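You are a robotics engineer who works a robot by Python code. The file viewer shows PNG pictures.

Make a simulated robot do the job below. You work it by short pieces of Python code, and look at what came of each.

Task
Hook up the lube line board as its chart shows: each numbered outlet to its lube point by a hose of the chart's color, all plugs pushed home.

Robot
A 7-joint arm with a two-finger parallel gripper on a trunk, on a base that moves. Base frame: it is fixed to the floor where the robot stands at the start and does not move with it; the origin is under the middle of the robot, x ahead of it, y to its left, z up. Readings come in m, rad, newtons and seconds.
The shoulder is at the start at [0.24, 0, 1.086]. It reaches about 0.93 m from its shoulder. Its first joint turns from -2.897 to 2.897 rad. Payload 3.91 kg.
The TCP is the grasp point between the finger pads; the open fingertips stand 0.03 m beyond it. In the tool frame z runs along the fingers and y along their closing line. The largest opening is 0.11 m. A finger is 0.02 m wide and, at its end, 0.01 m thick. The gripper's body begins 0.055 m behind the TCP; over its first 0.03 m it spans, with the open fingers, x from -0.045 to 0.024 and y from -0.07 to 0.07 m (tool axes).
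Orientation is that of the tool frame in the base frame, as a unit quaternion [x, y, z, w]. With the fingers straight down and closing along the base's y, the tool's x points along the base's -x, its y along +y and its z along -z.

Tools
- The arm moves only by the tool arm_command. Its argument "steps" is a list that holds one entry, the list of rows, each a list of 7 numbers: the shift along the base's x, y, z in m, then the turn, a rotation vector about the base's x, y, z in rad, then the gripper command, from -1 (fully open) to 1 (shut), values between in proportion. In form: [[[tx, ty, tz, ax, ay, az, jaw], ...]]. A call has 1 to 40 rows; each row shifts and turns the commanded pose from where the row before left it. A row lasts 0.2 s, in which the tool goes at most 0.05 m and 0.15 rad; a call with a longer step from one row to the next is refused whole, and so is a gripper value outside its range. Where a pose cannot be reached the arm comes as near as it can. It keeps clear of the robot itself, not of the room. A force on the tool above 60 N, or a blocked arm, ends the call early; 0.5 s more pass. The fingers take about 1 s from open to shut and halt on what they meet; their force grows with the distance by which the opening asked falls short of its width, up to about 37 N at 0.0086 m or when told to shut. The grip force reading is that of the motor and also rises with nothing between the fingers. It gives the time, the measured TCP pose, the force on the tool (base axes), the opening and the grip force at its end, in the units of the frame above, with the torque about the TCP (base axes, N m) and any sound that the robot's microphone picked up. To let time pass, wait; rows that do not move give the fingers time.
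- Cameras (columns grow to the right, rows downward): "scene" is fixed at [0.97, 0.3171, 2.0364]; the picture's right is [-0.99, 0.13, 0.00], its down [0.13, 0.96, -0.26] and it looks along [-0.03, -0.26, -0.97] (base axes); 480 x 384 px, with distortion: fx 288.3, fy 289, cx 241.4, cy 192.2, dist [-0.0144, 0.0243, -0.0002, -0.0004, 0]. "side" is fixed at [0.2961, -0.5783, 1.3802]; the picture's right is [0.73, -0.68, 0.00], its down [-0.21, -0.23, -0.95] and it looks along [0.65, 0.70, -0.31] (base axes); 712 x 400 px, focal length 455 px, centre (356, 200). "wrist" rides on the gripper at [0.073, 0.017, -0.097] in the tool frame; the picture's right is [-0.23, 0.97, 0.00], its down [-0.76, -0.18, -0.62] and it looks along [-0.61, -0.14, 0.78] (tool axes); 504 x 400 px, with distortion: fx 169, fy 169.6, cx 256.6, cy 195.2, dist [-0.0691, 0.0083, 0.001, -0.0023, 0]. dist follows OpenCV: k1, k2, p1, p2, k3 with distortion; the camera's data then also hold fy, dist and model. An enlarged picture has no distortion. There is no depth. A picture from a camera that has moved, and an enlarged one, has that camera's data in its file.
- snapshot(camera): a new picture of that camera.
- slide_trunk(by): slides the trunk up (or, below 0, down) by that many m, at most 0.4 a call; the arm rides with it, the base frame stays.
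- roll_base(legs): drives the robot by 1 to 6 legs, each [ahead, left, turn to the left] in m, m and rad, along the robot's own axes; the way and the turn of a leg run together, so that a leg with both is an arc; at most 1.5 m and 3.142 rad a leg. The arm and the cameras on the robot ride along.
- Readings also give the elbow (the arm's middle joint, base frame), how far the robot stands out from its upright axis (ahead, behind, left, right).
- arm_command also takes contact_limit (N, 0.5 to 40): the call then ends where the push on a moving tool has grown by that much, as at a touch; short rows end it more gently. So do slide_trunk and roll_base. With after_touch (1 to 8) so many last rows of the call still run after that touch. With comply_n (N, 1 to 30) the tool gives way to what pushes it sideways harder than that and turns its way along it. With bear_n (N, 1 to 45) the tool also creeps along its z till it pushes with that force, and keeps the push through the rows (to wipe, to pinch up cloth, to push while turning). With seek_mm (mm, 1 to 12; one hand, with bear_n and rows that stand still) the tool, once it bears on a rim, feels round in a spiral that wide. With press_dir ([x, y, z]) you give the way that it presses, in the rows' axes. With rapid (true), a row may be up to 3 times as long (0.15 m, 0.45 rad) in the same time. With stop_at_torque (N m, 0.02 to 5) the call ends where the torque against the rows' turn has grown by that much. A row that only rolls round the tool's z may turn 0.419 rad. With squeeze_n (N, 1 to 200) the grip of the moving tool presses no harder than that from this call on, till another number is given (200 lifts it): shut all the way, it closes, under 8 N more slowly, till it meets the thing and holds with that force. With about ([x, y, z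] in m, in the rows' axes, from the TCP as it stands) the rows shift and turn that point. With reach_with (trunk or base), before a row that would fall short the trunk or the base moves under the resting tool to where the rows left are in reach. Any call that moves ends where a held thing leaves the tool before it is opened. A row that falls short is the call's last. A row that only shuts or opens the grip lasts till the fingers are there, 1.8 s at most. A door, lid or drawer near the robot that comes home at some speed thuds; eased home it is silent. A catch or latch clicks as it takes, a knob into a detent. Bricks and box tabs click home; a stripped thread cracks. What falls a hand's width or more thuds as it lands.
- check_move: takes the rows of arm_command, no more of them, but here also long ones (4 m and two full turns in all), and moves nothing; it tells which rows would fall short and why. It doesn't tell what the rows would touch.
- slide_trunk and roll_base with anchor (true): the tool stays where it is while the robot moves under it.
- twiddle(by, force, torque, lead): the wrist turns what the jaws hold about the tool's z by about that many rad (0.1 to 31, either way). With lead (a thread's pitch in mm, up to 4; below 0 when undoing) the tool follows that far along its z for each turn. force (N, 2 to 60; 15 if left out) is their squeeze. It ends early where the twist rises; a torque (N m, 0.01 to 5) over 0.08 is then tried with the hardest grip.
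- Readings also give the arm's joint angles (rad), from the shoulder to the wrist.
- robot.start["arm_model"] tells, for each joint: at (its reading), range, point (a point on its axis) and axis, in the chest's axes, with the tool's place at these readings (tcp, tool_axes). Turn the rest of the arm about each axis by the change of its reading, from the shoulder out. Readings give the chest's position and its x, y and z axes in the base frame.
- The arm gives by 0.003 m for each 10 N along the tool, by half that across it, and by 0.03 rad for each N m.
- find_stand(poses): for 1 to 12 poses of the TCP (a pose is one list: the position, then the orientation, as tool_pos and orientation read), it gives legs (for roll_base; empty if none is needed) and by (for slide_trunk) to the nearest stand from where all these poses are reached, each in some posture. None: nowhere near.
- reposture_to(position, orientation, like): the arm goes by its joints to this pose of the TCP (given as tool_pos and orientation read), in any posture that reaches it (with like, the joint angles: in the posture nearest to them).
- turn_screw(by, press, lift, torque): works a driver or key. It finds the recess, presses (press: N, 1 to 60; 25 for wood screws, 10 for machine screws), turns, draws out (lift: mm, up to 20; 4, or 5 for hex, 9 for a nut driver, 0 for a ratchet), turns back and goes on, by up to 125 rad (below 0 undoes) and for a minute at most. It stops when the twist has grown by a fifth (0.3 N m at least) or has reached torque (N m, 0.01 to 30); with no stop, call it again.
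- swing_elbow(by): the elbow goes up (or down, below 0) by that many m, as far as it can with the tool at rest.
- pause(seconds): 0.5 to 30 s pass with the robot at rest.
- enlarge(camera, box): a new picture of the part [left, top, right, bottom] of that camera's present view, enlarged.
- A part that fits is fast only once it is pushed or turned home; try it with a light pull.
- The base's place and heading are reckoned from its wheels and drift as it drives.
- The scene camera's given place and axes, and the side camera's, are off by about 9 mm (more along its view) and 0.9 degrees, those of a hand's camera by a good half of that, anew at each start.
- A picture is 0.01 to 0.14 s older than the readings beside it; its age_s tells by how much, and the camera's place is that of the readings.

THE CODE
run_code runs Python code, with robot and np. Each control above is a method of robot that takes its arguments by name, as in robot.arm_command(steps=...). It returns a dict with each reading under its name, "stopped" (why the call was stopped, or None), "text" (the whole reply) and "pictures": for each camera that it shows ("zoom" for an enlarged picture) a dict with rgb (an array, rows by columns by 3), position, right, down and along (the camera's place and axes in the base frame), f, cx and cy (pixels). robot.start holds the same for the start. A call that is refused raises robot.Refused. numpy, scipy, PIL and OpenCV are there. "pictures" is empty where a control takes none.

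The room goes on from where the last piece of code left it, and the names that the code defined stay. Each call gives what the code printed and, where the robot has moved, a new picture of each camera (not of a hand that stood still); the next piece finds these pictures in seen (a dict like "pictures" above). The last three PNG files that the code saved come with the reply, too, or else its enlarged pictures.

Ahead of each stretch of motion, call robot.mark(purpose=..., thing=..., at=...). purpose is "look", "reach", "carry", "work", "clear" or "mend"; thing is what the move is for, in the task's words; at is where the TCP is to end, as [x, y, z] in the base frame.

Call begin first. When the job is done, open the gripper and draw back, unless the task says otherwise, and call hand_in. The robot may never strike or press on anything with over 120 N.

Request:
begin()

```text
The code runs in /workdir/runs/start0.
time: 0.0
tool_pos: [0.5217, 0.1008, 1.2093]
orientation: [0.0, 1.0, 0.0, 0.0]
contact_force: [1.1, 0.0, 0.3]
moment: [0.02, 0.0, 0.04]
width: 0.1101
grip_force: 0.1
joint angles: [-1.484, 1.948, 0.81, 2.012, 0.836, 2.005, 2.29]
elbow: [0.2959, 0.3191, 1.2423]
trunk travel left (down, up): [-0.601, 0.081]
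robot x, y, heading: [-0.0016, 0.0051, -0.003]
stands out: [0.573, 0.34, 0.396, 0.34]
chest position: [0.1409, -0.0008, 1.0862]
chest axes: [[1.0, 0.0, 0.0], [0.0, 1.0, 0.0], [0.0, 0.0, 1.0]]
at 0 s; pictures: scene, wrist, side
```

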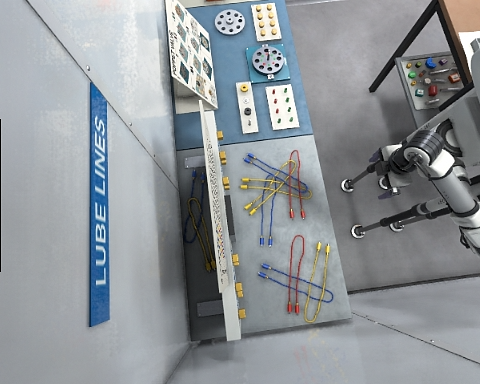

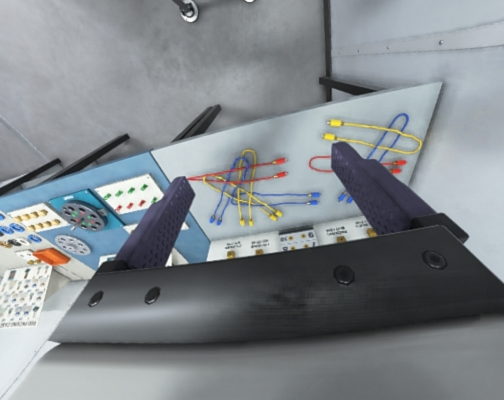

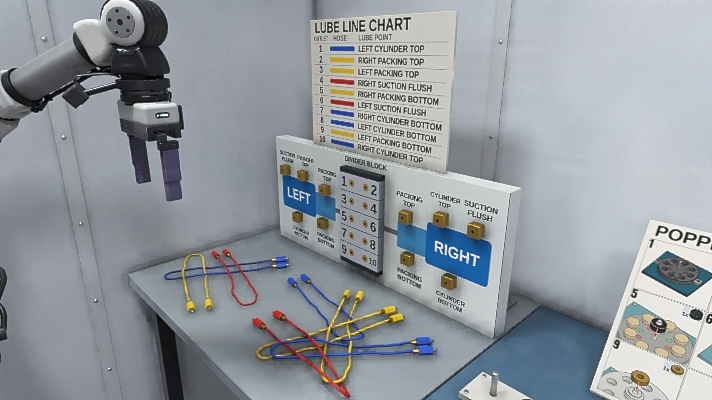

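```python
from PIL import Image
import cv2
print(robot.start.keys())
print(robot.start['arm_model'])
for k,v in robot.start['pictures'].items():
    print(k,{a:b for a,b in v.items() if a!='rgb'})
def zoom(cam,box,name):
    r=robot.enlarge(camera=cam,box=box)
    p=r['pictures']['zoom']
    Image.fromarray(p['rgb']).save(name)
    print(name,p['rgb'].shape,{a:b for a,b in p.items() if a!='rgb'})
    return p
z1=zoom('side',[300,0,470,180],'z1.png')
z2=zoom('side',[270,125,410,285],'z2.png')
z3=zoom('side',[380,170,530,345],'z3.png')
```

```text
dict_keys(['stopped', 'text', 'time', 'tool_pos', 'orientation', 'contact_force', 'moment', 'width', 'grip_force', 'joint angles', 'elbow', 'trunk travel left (down, up)', 'robot x, y, heading', 'stands out', 'chest position', 'chest axes', 'pictures', 'arm_model'])
{'at': [-1.48353, 1.94831, 0.80948, 2.01289, 0.83689, 2.00608, 2.29005], 'range': [[-2.86234, 2.86234], [-1.15192, 2.16421], [-2.56563, 2.56563], [0.03491, 2.56563], [-2.86234, 2.86234], [-2.00713, 2.00713], [-3.00197, 3.00197]], 'point': [[0.1, 0.0, 0.1], [0.1, 0.0, 0.0], [0.1088, 0.1, 0.0398], [0.1538, 0.3222, 0.1553], [0.2358, 0.2684, 0.2254], [0.3819, 0.1013, 0.3287], [0.382, 0.1014, 0.2587]], 'axis': [[0.0, 0.0, -1.0], [0.9962, -0.0872, 0.0], [0.0811, 0.926, 0.3686], [0.7105, 0.2057, -0.6729], [0.5971, -0.6823, 0.4219], [0.7524, 0.6587, 0.0004], [0.0004, 0.0001, -1.0]], 'slides': [False, False, False, False, False, False, False], 'tcp': [0.382, 0.1014, 0.1237], 'tool_axes': [[-1.0, 0.0002, -0.0004], [0.0002, 1.0, 0.0001], [0.0004, 0.0001, -1.0]]}
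scene {'position': array([0.97  , 0.3171, 2.0364]), 'right': array([-0.9909,  0.1343,  0.    ]), 'down': array([ 0.1297,  0.9569, -0.26  ]), 'along': array([-0.0349, -0.2576, -0.9656]), 'f': 288.3, 'cx': 241.4, 'cy': 192.2, 'fy': 289.0, 'dist': array([-0.0144,  0.0243, -0.0002, -0.0004,  0.    ]), 'model': 'radial', 'age_s': 0.03}
wrist {'position': array([0.4494, 0.1176, 1.307 ]), 'right': array([2.285e-01, 9.735e-01, 1.000e-04]), 'down': array([ 0.7608, -0.1786,  0.624 ]), 'along': array([ 0.6075, -0.1426, -0.7814]), 'f': 169.0, 'cx': 256.6, 'cy': 195.2, 'fy': 169.6, 'dist': array([-0.0691,  0.0083,  0.001 , -0.0023,  0.    ]), 'model': 'radial', 'age_s': 0.03}
side {'position': array([ 0.2961, -0.5783,  1.3802]), 'right': array([ 0.7336, -0.6796,  0.    ]), 'down': array([-0.211 , -0.2278, -0.9506]), 'along': array([ 0.646 ,  0.6973, -0.3105]), 'f': 454.8, 'cx': 356.0, 'cy': 200.0, 'age_s': 0.026}
z1.png (400, 712, 3) {'position': array([ 0.2961, -0.5783,  1.3802]), 'right': array([ 0.7336, -0.6796,  0.    ]), 'down': array([-0.211 , -0.2278, -0.9506]), 'along': array([ 0.646 ,  0.6973, -0.3105]), 'f': 1010.8, 'cx': 291.6, 'cy': 444.4, 'age_s': 0.026}
z2.png (400, 712, 3) {'position': array([ 0.2961, -0.5783,  1.3802]), 'right': array([ 0.7336, -0.6796,  0.    ]), 'down': array([-0.211 , -0.2278, -0.9506]), 'along': array([ 0.646 ,  0.6973, -0.3105]), 'f': 1137.1, 'cx': 396.0, 'cy': 187.5, 'age_s': 0.026}
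z3.png (400, 712, 3) {'position': array([ 0.2961, -0.5783,  1.3802]), 'right': array([ 0.7336, -0.6796,  0.    ]), 'down': array([-0.211 , -0.2278, -0.9506]), 'along': array([ 0.646 ,  0.6973, -0.3105]), 'f': 1039.7, 'cx': 129.7, 'cy': 68.6, 'age_s': 0.026}
at 0 s; pictures: z1.png, z2.png, z3.png
```

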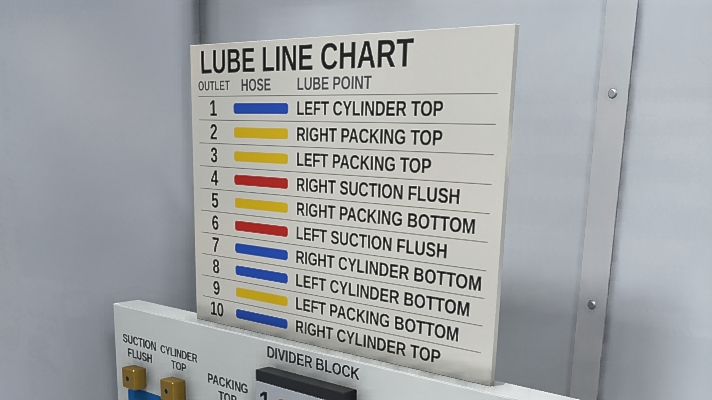

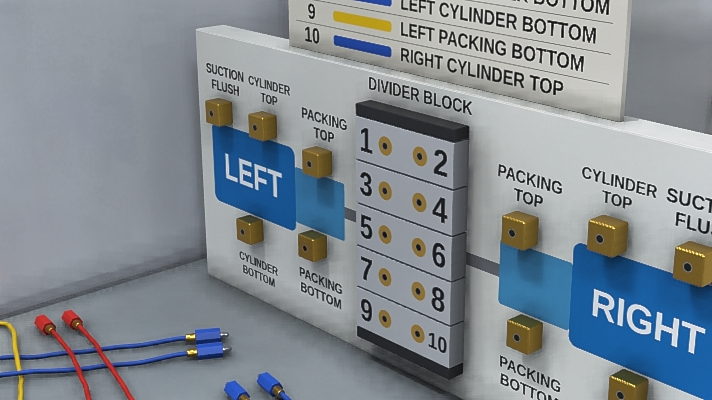

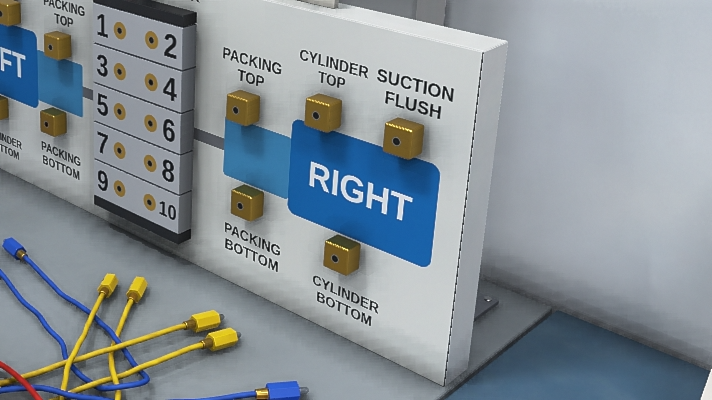

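```python
z4=zoom('side',[240,265,450,400],'z4.png')
z5=zoom('scene',[225,135,335,255],'z5.png')
z6=zoom('scene',[235,225,355,335],'z6.png')
```

```text
z4.png (400, 712, 3) {'position': array([ 0.2961, -0.5783,  1.3802]), 'right': array([ 0.7336, -0.6796,  0.    ]), 'down': array([-0.211 , -0.2278, -0.9506]), 'along': array([ 0.646 ,  0.6973, -0.3105]), 'f': 1347.7, 'cx': 388.6, 'cy': -192.6, 'age_s': 0.026}
z5.png (384, 480, 3) {'position': array([0.97  , 0.3171, 2.0364]), 'right': array([-0.9909,  0.1343,  0.    ]), 'down': array([ 0.1297,  0.9569, -0.26  ]), 'along': array([-0.0349, -0.2576, -0.9656]), 'f': 923.0, 'cx': 116.0, 'cy': 182.8, 'age_s': 0.03}
z6.png (384, 480, 3) {'position': array([0.97  , 0.3171, 2.0364]), 'right': array([-0.9909,  0.1343,  0.    ]), 'down': array([ 0.1297,  0.9569, -0.26  ]), 'along': array([-0.0349, -0.2576, -0.9656]), 'f': 1005.5, 'cx': 52.4, 'cy': -114.1, 'age_s': 0.03}
at 0 s; pictures: z4.png, z5.png, z6.png
```

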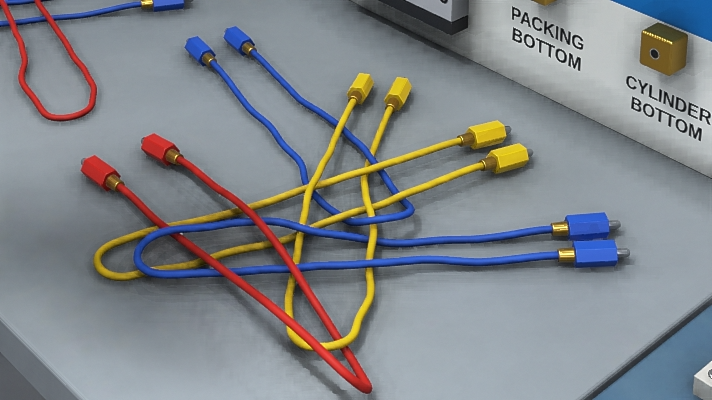

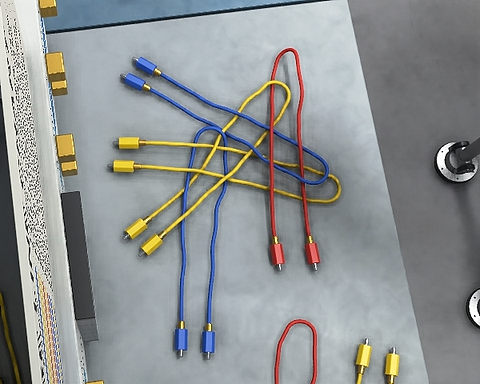

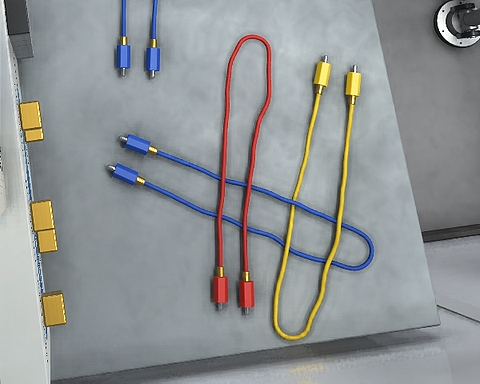

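```python
z7=zoom('scene',[165,140,260,345],'z7.png')
z8=zoom('side',[150,235,305,325],'z8.png')
z9=zoom('wrist',[170,100,430,260],'z9.png')
```

```text
z7.png (384, 480, 3) {'position': array([0.97  , 0.3171, 2.0364]), 'right': array([-0.9909,  0.1343,  0.    ]), 'down': array([ 0.1297,  0.9569, -0.26  ]), 'along': array([-0.0349, -0.2576, -0.9656]), 'f': 540.3, 'cx': 294.1, 'cy': 97.5, 'age_s': 0.03}
z8.png (400, 712, 3) {'position': array([ 0.2961, -0.5783,  1.3802]), 'right': array([ 0.7336, -0.6796,  0.    ]), 'down': array([-0.211 , -0.2278, -0.9506]), 'along': array([ 0.646 ,  0.6973, -0.3105]), 'f': 2021.5, 'cx': 927.1, 'cy': -155.6, 'age_s': 0.026}
z9.png (396, 504, 3) {'position': array([0.4494, 0.1176, 1.307 ]), 'right': array([2.285e-01, 9.735e-01, 1.000e-04]), 'down': array([ 0.7608, -0.1786,  0.624 ]), 'along': array([ 0.6075, -0.1426, -0.7814]), 'f': 300.6, 'cx': 159.8, 'cy': 229.0, 'age_s': 0.03}
at 0 s; pictures: z7.png, z8.png, z9.png
```

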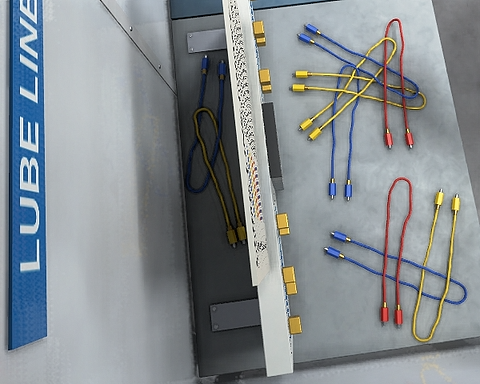

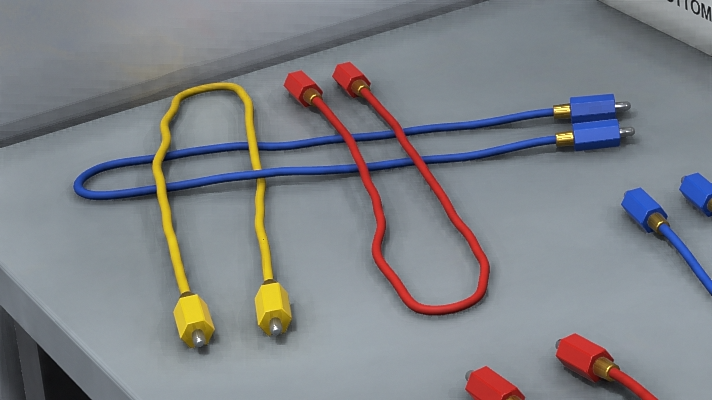

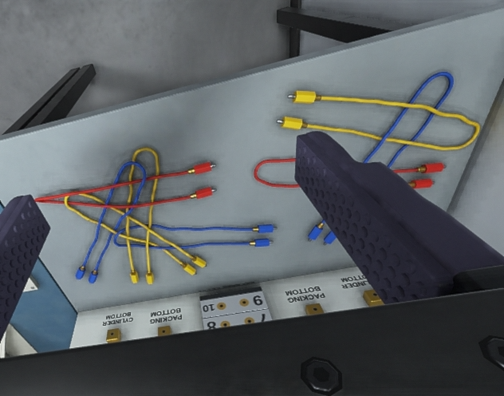

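```python
def up(p,name,s=2,crop=None):
    im=p['rgb']
    if crop: im=im[crop[1]:crop[3],crop[0]:crop[2]]
    Image.fromarray(im).resize((int(im.shape[1]*s),int(im.shape[0]*s)),Image.LANCZOS).save(name)
za=zoom('scene',[170,150,250,230],'za.png'); up(za,'za.png')
zb=zoom('scene',[170,215,250,295],'zb.png'); up(zb,'zb.png')
zc=zoom('scene',[180,275,260,355],'zc.png'); up(zc,'zc.png')
```

```text
za.png (384, 480, 3) {'position': array([0.97  , 0.3171, 2.0364]), 'right': array([-0.9909,  0.1343,  0.    ]), 'down': array([ 0.1297,  0.9569, -0.26  ]), 'along': array([-0.0349, -0.2576, -0.9656]), 'f': 1385.8, 'cx': 391.1, 'cy': 202.5, 'age_s': 0.03}
zb.png (384, 480, 3) {'position': array([0.97  , 0.3171, 2.0364]), 'right': array([-0.9909,  0.1343,  0.    ]), 'down': array([ 0.1297,  0.9569, -0.26  ]), 'along': array([-0.0349, -0.2576, -0.9656]), 'f': 1384.4, 'cx': 390.7, 'cy': -109.4, 'age_s': 0.03}
zc.png (384, 480, 3) {'position': array([0.97  , 0.3171, 2.0364]), 'right': array([-0.9909,  0.1343,  0.    ]), 'down': array([ 0.1297,  0.9569, -0.26  ]), 'along': array([-0.0349, -0.2576, -0.9656]), 'f': 1381.6, 'cx': 342.5, 'cy': -396.4, 'age_s': 0.03}
at 0 s; pictures: za.png, zb.png, zc.png
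```

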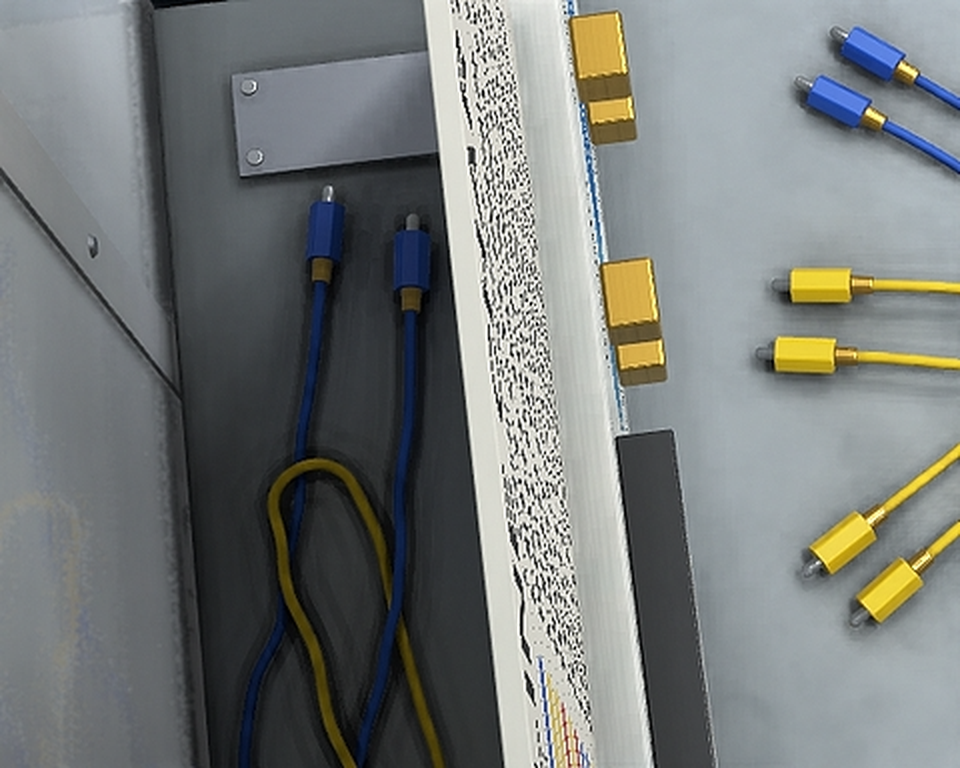

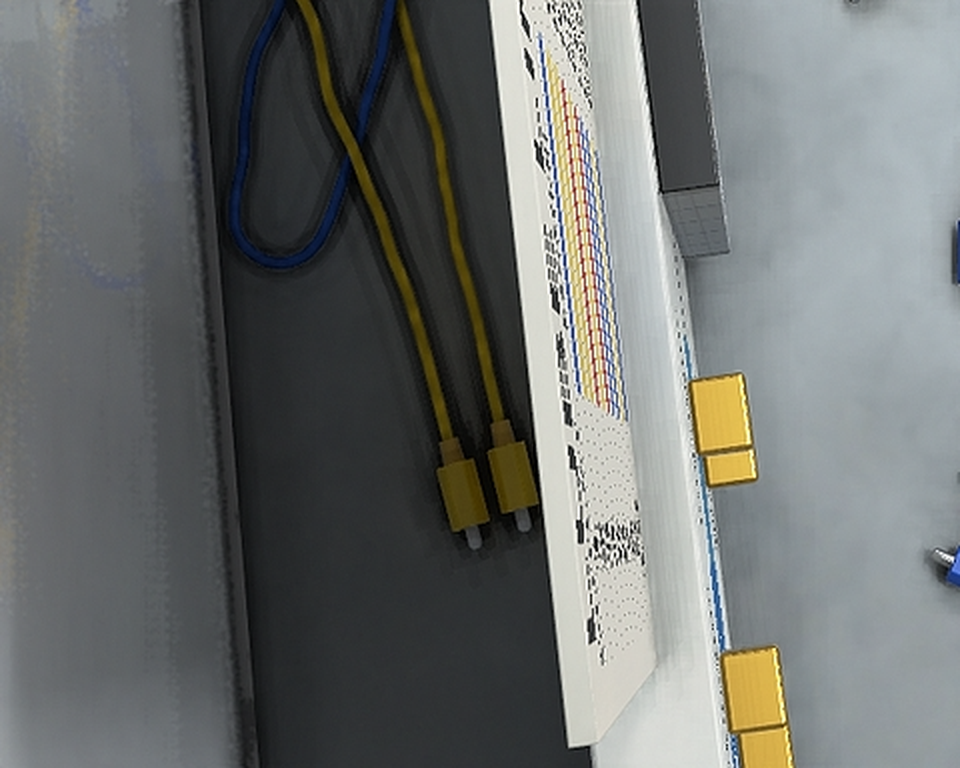

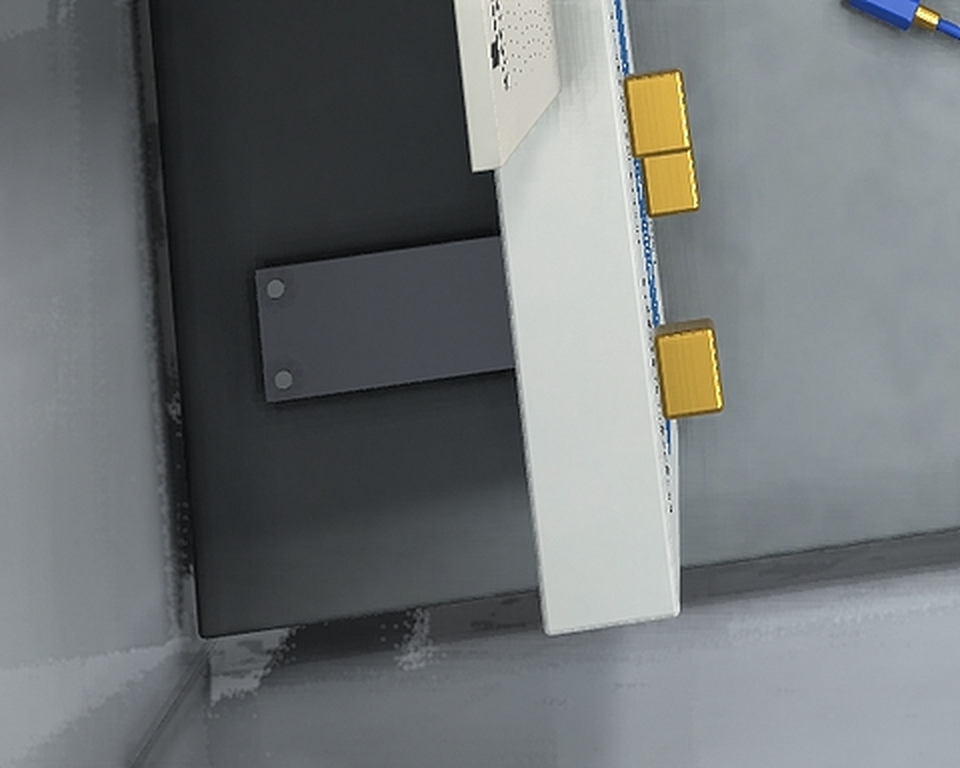

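```python
from scipy.spatial.transform import Rotation as Rot
from scipy.optimize import least_squares
np.set_printoptions(precision=4,suppress=True,linewidth=160)
def camR(p): return np.stack([p['right'],p['down'],p['along']],1)
def Kof(p): return np.array([[p['f'],0,p['cx']],[0,p.get('fy',p['f']),p['cy']],[0,0,1.]])
def normxy(p,uv):
    if 'dist' in p:
        return cv2.undistortPointsIter(np.array([[uv]],float),Kof(p),np.array(p['dist'],float),None,None,(3,100,1e-10))[0,0]
    return np.array([(uv[0]-p['cx'])/p['f'],(uv[1]-p['cy'])/p.get('fy',p['f'])])
def ray(p,uv):
    n=normxy(p,uv); d=camR(p)@np.array([n[0],n[1],1.]); return np.array(p['position']),d/np.linalg.norm(d)
def tri(*obs):
    A=np.zeros((3,3));b=np.zeros(3);rs=[ray(p,uv) for p,uv in obs]
    for o,d in rs:
        M=np.eye(3)-np.outer(d,d);A+=M;b+=M@o
    X=np.linalg.solve(A,b)
    return X,[round(float(np.linalg.norm(np.cross(X-o,d))),4) for o,d in rs]
def onz(p,uv,z):
    o,d=ray(p,uv);return o+d*(z-o[2])/d[2]
def onplane(p,uv,P0,n):
    o,d=ray(p,uv);return o+d*((P0-o)@n)/(d@n)
def proj(p,X):
    X=np.atleast_2d(X);c=(X-p['position'])@camR(p)
    if 'dist' in p:
        return cv2.projectPoints(c,np.zeros(3),np.zeros(3),Kof(p),np.array(p['dist'],float))[0][:,0]
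    return np.stack([c[:,0]/c[:,2]*p['f']+p['cx'],c[:,1]/c[:,2]*p.get('fy',p['f'])+p['cy']],1)
pairs={'blueA1':((z4,(588,225)),(z5,(134,82))),'blueA2':((z4,(597,253)),(z5,(146,66))),
'yel1':((z4,(488,134)),(z5,(125,167))),'yel2':((z4,(511,157)),(z5,(129,143))),
'yel3':((z4,(360,86)),(z5,(151,245))),'yel4':((z4,(398,91)),(z5,(136,228))),
'red1':((z4,(97,170)),(z5,(311,253))),'red2':((z4,(158,148)),(z5,(278,254))),
'blue3':((z4,(199,49)),(z5,(208,342))),'blue4':((z4,(237,39)),(z5,(181,340))),
'yL1':((z8,(194,320)),(z6,(353,84))),'yL2':((z8,(273,308)),(z6,(322,74))),
'rL1':((z8,(302,87)),(z6,(247,294))),'rL2':((z8,(350,78)),(z6,(220,290))),
'bL1':((z8,(593,108)),(z6,(126,174))),'bL2':((z8,(597,134)),(z6,(138,145))),
'boardTLfront':((z2,(196,28)),(zc,(340,307))),
'chartTL':((z1,(190,44)),(zc,(250,84))),
}
for k,v in pairs.items(): print(k,*tri(*v))
zd=zoom('scene',[170,85,250,165],'zd.png'); up(zd,'zd.png')
ze=zoom('side',[440,160,600,400],'ze.png'); up(ze,'ze.png')
```

```text
blueA1 [ 0.8837 -0.1312  0.8653] [0.0012, 0.0012]
blueA2 [ 0.8648 -0.1526  0.8653] [0.0004, 0.0004]
yel1 [ 0.9132 -0.0151  0.8658] [0.0002, 0.0002]
yel2 [ 0.9031 -0.0468  0.8664] [0.0003, 0.0003]
yel3 [0.8927 0.0945 0.8662] [0.0019, 0.0019]
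yel4 [0.9087 0.0698 0.8661] [0.0019, 0.0019]
red1 [0.6894 0.1323 0.8651] [0.0023, 0.0023]
red2 [0.7331 0.1273 0.8658] [0.0009, 0.0009]
blue3 [0.8391 0.2265 0.8646] [0.0022, 0.0022]
blue4 [0.8721 0.2198 0.8644] [0.0026, 0.0026]
yL1 [0.6167 0.284  0.8625] [0.0006, 0.0006]
yL2 [0.6495 0.2682 0.8626] [0.0008, 0.0008]
rL1 [0.7771 0.4901 0.8636] [0.0027, 0.0027]
rL2 [0.805  0.4825 0.8633] [0.0032, 0.0032]
bL1 [0.8891 0.348  0.8634] [0.002, 0.002]
bL2 [0.8712 0.3184 0.8632] [0.0015, 0.0015]
boardTLfront [0.9947 0.5026 1.1541] [0.0021, 0.0021]
chartTL [1.0117 0.3542 1.4522] [0.0008, 0.0008]
zd.png (384, 480, 3) {'position': array([0.97  , 0.3171, 2.0364]), 'right': array([-0.9909,  0.1343,  0.    ]), 'down': array([ 0.1297,  0.9569, -0.26  ]), 'along': array([-0.0349, -0.2576, -0.9656]), 'f': 1384.4, 'cx': 390.7, 'cy': 514.3, 'age_s': 0.03}
ze.png (400, 712, 3) {'position': array([ 0.2961, -0.5783,  1.3802]), 'right': array([ 0.7336, -0.6796,  0.    ]), 'down': array([-0.211 , -0.2278, -0.9506]), 'along': array([ 0.646 ,  0.6973, -0.3105]), 'f': 758.1, 'cx': 118.7, 'cy': 66.7, 'age_s': 0.026}
at 0 s; pictures: zd.png, ze.png
```

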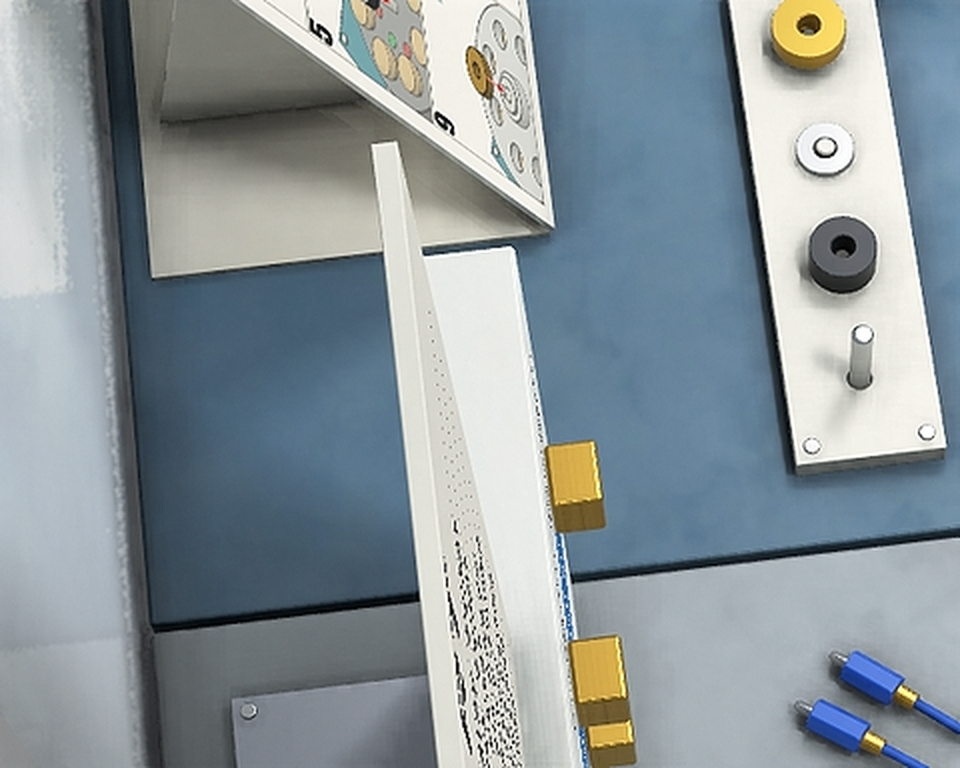

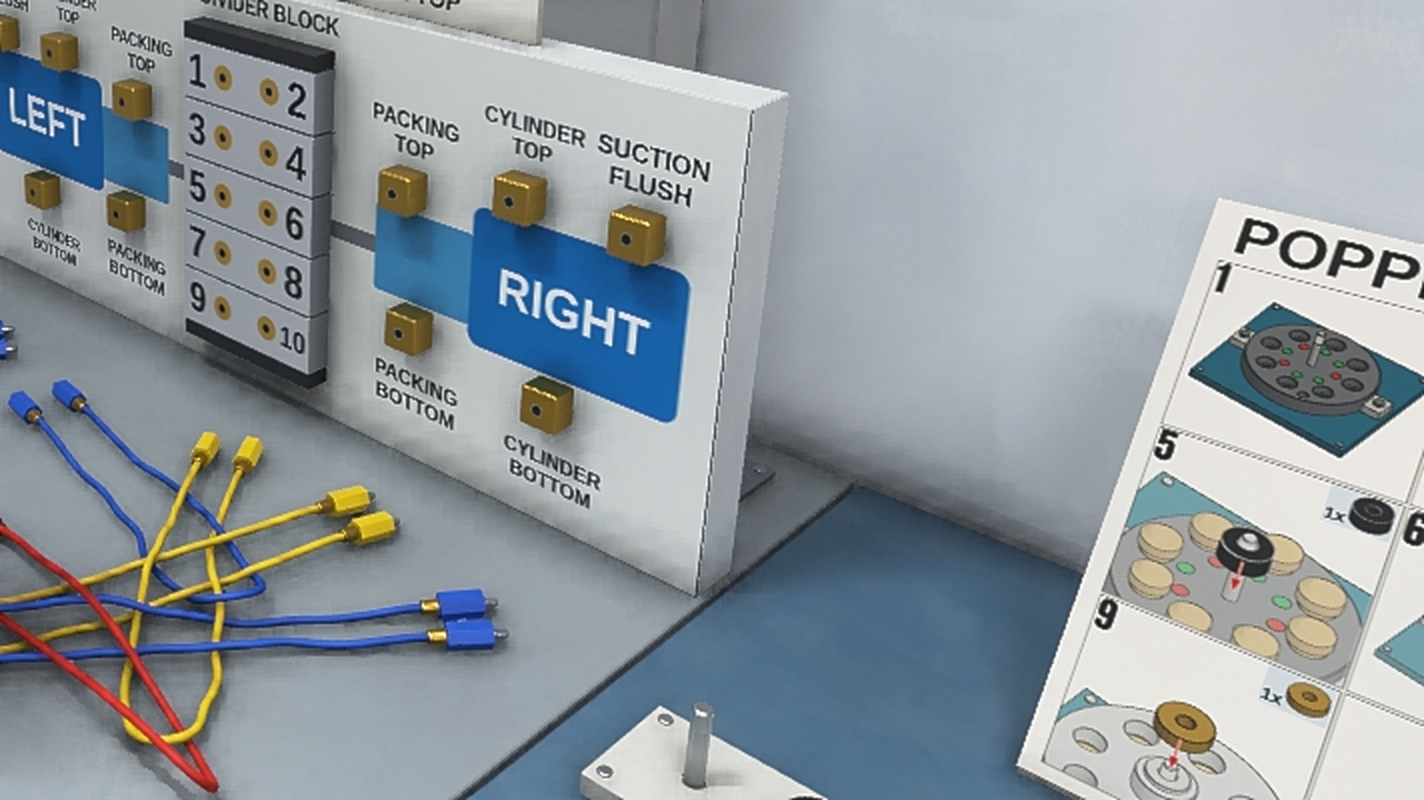

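```python
zt=0.855
h=lambda u,v:(u/2,v/2)
print('behind blue',onz(za,h(326,232),.865),onz(za,h(412,260),.865),'loop',onz(zb,h(280,264),.858))
print('behind yel',onz(zb,h(463,493),.865),onz(zb,h(513,478),.865),'loop',onz(za,h(318,464),.862))
print('table back edge',onz(za,h(157,8),zt),onz(zc,h(203,636),zt), onz(zb,h(232,400),zt))
print('table front',onz(z5,(348,0),zt),onz(z6,(440,325),zt))
print('board TR front',tri((zd,h(513,247)),(ze,h(752,110))))
print('board TL back',onz(zc,h(545,634),1.154),'front',onz(zc,h(680,614),1.154))
print('chart TR',tri((zd,h(396,142)),(z1,(516,24))), onz(zd,h(373,144),1.452))
print('foot', onz(za,h(232,74),.858),onz(za,h(239,177),.858),onz(zc,h(256,269),.858),onz(zc,h(266,401),.858))
print('board bottom R', onz(ze,h(697,594),zt))
print('plug len', np.linalg.norm(onz(za,h(790,286),.87)-onz(za,h(852,286),.87)),'w',np.linalg.norm(onz(za,h(820,268),.865)-onz(za,h(820,304),.865)),'pin',np.linalg.norm(onz(za,h(772,286),.865)-onz(za,h(790,286),.865)),'ferrule',np.linalg.norm(onz(za,h(873,286),.865)-onz(za,h(852,286),.865)))
print('easel', onz(zd,h(152,277),zt),onz(zd,h(553,233),zt), onplane(ze,h(1218,200),np.array([1.13,-0.39,0]),np.array([0,1.,0])))
print('fixture', onz(zd,h(795,466),zt+.01),onz(zd,h(945,448),zt+.01))
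z10=zoom('side',[330,160,397,280],'z10.png'); up(z10,'z10.png')
z11=zoom('side',[100,80,220,210],'z11.png'); up(z11,'z11.png')
z12=zoom('scene',[340,100,480,260],'z12.png'); up(z12,'z12.png')
```

```text
behind blue [ 1.1182 -0.1017  0.865 ] [ 1.0816 -0.0835  0.865 ] loop [1.1648 0.183  0.858 ]
behind yel [1.0975 0.2864 0.865 ] [1.0766 0.2832 0.865 ] loop [1.1318 0.003  0.862 ]
table back edge [ 1.1864 -0.2237  0.855 ] [1.1902 0.5467 0.855 ] [1.1901 0.2359 0.855 ]
table front [ 0.5698 -0.2171  0.855 ] [0.5756 0.5492 0.855 ]
board TR front (array([ 0.9929, -0.2161,  1.1523]), [0.0026, 0.0026])
board TL back [1.036  0.5014 1.154 ] front [0.9965 0.5014 1.154 ]
chart TR (array([ 1.0102, -0.0694,  1.4485]), [0.0016, 0.0016]) [ 1.0162 -0.069   1.452 ]
foot [ 1.1545 -0.1854  0.858 ] [ 1.1555 -0.1355  0.858 ] [1.1567 0.4158 0.858 ] [1.1574 0.4652 0.858 ]
board bottom R [ 1.001  -0.2084  0.855 ]
plug len 0.027336566109736542 w 0.016703034076848592 pin 0.0079704434341262 ferrule 0.009298850673147197
easel [ 1.1748 -0.4061  0.855 ] [ 0.9827 -0.4038  0.855 ] [ 1.1406 -0.39    1.1125]
fixture [ 0.8851 -0.2622  0.865 ] [ 0.8149 -0.2619  0.865 ]
z10.png (400, 712, 3) {'position': array([ 0.2961, -0.5783,  1.3802]), 'right': array([ 0.7336, -0.6796,  0.    ]), 'down': array([-0.211 , -0.2278, -0.9506]), 'along': array([ 0.646 ,  0.6973, -0.3105]), 'f': 1516.2, 'cx': 331.0, 'cy': 133.3, 'age_s': 0.026}
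z11.png (400, 712, 3) {'position': array([ 0.2961, -0.5783,  1.3802]), 'right': array([ 0.7336, -0.6796,  0.    ]), 'down': array([-0.211 , -0.2278, -0.9506]), 'along': array([ 0.646 ,  0.6973, -0.3105]), 'f': 1399.5, 'cx': 959.1, 'cy': 369.2, 'age_s': 0.026}
z12.png (384, 480, 3) {'position': array([0.97  , 0.3171, 2.0364]), 'right': array([-0.9909,  0.1343,  0.    ]), 'down': array([ 0.1297,  0.9569, -0.26  ]), 'along': array([-0.0349, -0.2576, -0.9656]), 'f': 692.2, 'cx': -97.2, 'cy': 221.2, 'age_s': 0.03}
at 0 s; pictures: z10.png, z11.png, z12.png
```

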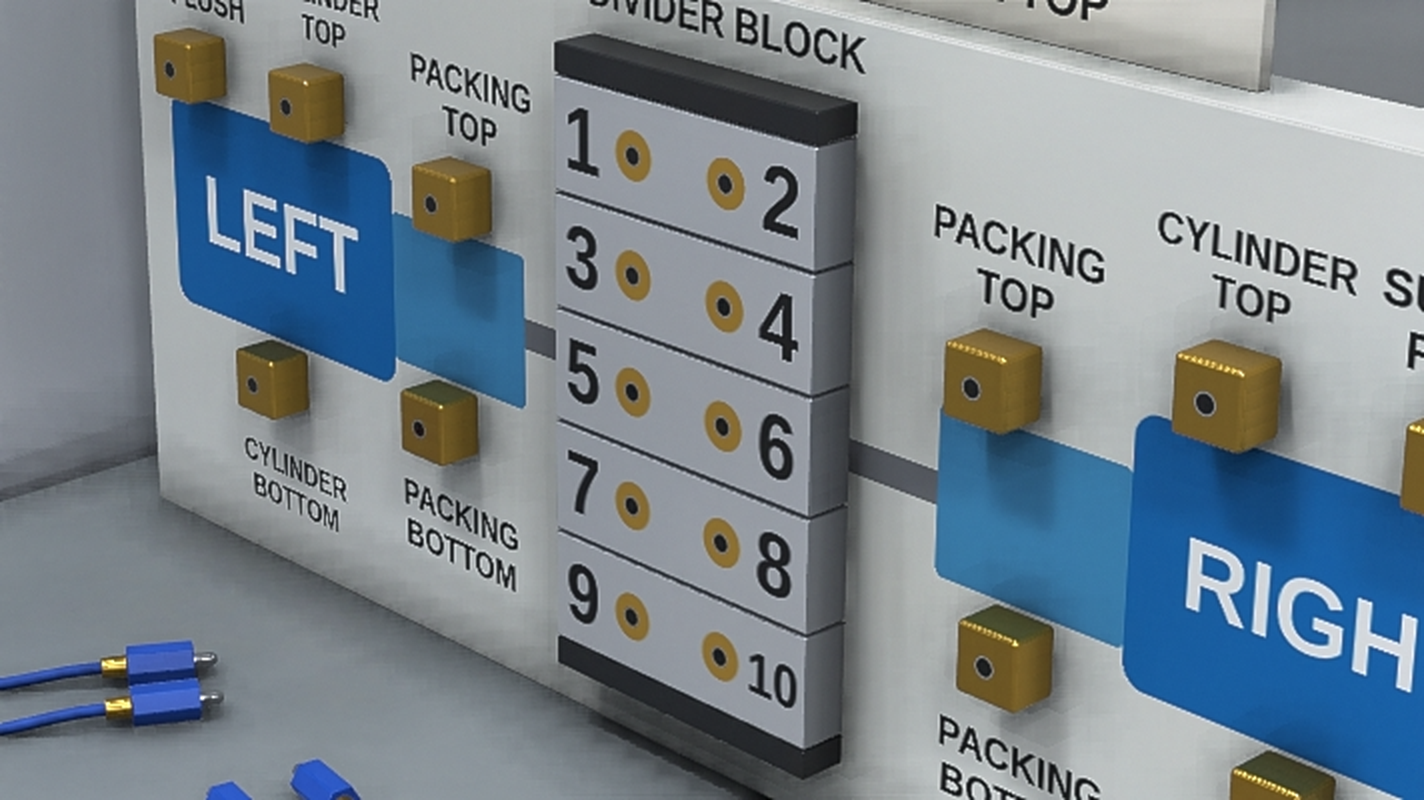

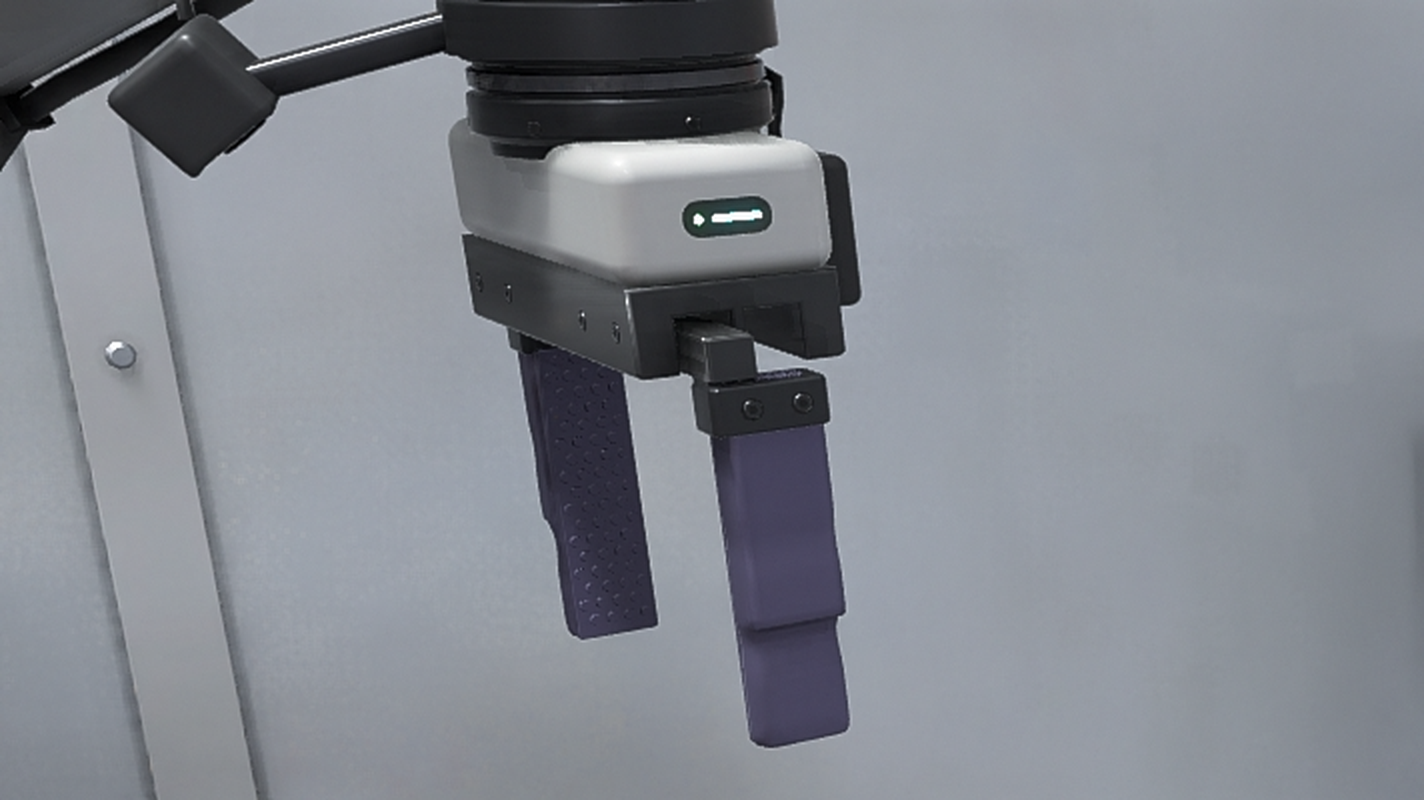

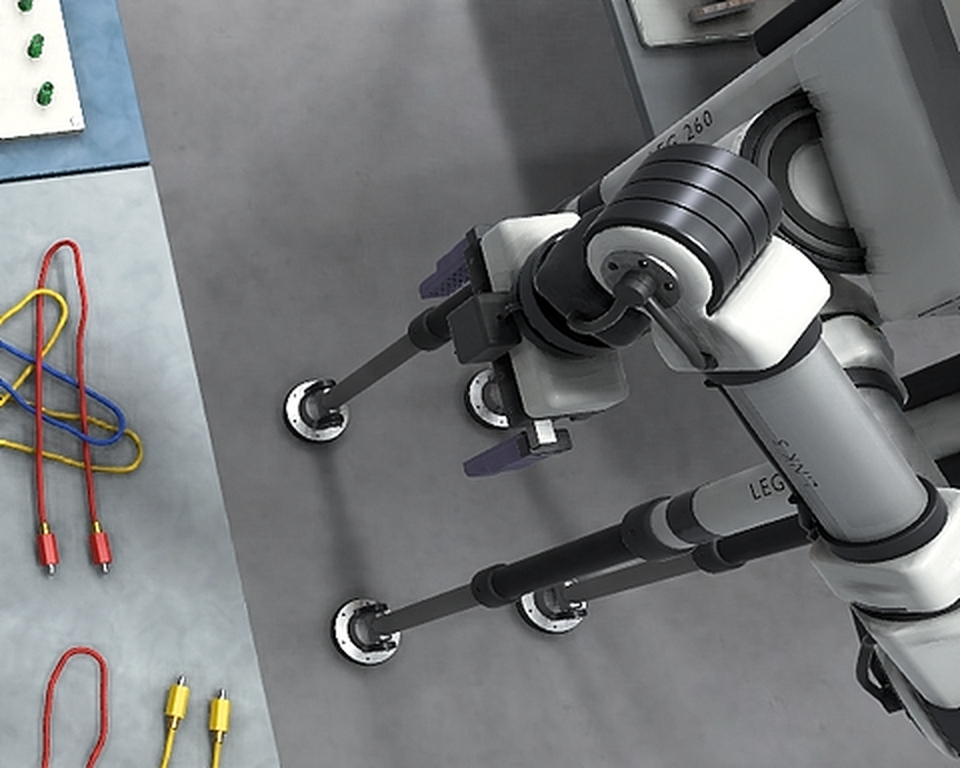

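```python
S0=robot.start['pictures']
print('left wall floor',onz(S0['scene'],(351,291),0),onz(S0['scene'],(479,277),0))
print('feet',onz(z12,h(316,410),0.02),onz(z12,h(366,630),0.02),onz(z12,h(550,600),0.02))
# divider block corners
print('block top R front',tri((z10,h(819,113)),(za,h(673,431))),'top L front',tri((z10,h(555,43)),(zb,h(718,185))))
P0=np.array([0.976,0,0]);nx=np.array([1.,0,0])
px={'1':(633,156),'2':(725,184),'3':(632,275),'4':(724,306),'5':(632,392),'6':(722,426),'7':(632,505),'8':(721,543),'9':(631,616),'10':(719,657),
'LS':(169,69),'LCT':(286,106),'LPT':(431,204),'LCB':(252,384),'LPB':(419,429),'RPT':(971,387),'RCT':(1205,403),'RPB':(983,666)}
for k,v in px.items(): print(k,onplane(z10,h(*v),P0,nx))
print('RS',onplane(ze,h(626,239),P0,nx),'RCB',onplane(ze,h(536,410),P0,nx))
za2=zoom('scene',[183,190,211,250],'a.png'); up(za2,'a.png',2)
zb2=zoom('side',[255,310,375,400],'b.png'); up(zb2,'b.png',2)
zc2=zoom('scene',[255,148,319,212],'c.png'); up(zc2,'c.png',2)
```

```text
left wall floor [0.2591 0.5519 0.    ] [-0.6171  0.5773  0.    ]
feet [ 0.1226 -0.1673  0.02  ] [0.127  0.1689 0.02  ] [-0.1503  0.1622  0.02  ]
block top R front (array([0.9745, 0.0785, 1.1244]), [0.0008, 0.0008]) top L front (array([0.975 , 0.2079, 1.124 ]), [0.0014, 0.0014])
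1 [0.976  0.1704 1.0902]
2 [0.976  0.1244 1.0901]
3 [0.976  0.1711 1.0466]
4 [0.976  0.1245 1.0467]
5 [0.976  0.1713 1.0027]
6 [0.976  0.1251 1.0028]
7 [0.976  0.1715 0.9592]
8 [0.976  0.1252 0.959 ]
9 [0.976  0.1722 0.9152]
10 [0.976  0.1259 0.915 ]
LS [0.976  0.4565 1.0675]
LCT [0.976  0.3747 1.0678]
LPT [0.976  0.2838 1.0475]
LCB [0.976  0.4067 0.9418]
LPB [0.976  0.2948 0.9535]
RPT [0.976  0.0125 1.0478]
RCT [ 0.976  -0.0777  1.0674]
RPB [0.976  0.0034 0.9545]
RS [ 0.976  -0.1574  1.0676] RCB [ 0.976  -0.1064  0.9427]
a.png (384, 480, 3) {'position': array([0.97  , 0.3171, 2.0364]), 'right': array([-0.9909,  0.1343,  0.    ]), 'down': array([ 0.1297,  0.9569, -0.26  ]), 'along': array([-0.0349, -0.2576, -0.9656]), 'f': 1849.6, 'cx': 524.7, 'cy': 13.7, 'age_s': 0.03}
b.png (400, 712, 3) {'position': array([ 0.2961, -0.5783,  1.3802]), 'right': array([ 0.7336, -0.6796,  0.    ]), 'down': array([-0.211 , -0.2278, -0.9506]), 'along': array([ 0.646 ,  0.6973, -0.3105]), 'f': 2021.5, 'cx': 538.2, 'cy': -488.9, 'age_s': 0.026}
c.png (384, 480, 3) {'position': array([0.97  , 0.3171, 2.0364]), 'right': array([-0.9909,  0.1343,  0.    ]), 'down': array([ 0.1297,  0.9569, -0.26  ]), 'along': array([-0.0349, -0.2576, -0.9656]), 'f': 1731.4, 'cx': -34.4, 'cy': 265.0, 'age_s': 0.03}
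at 0 s; pictures: a.png, b.png, c.png
```

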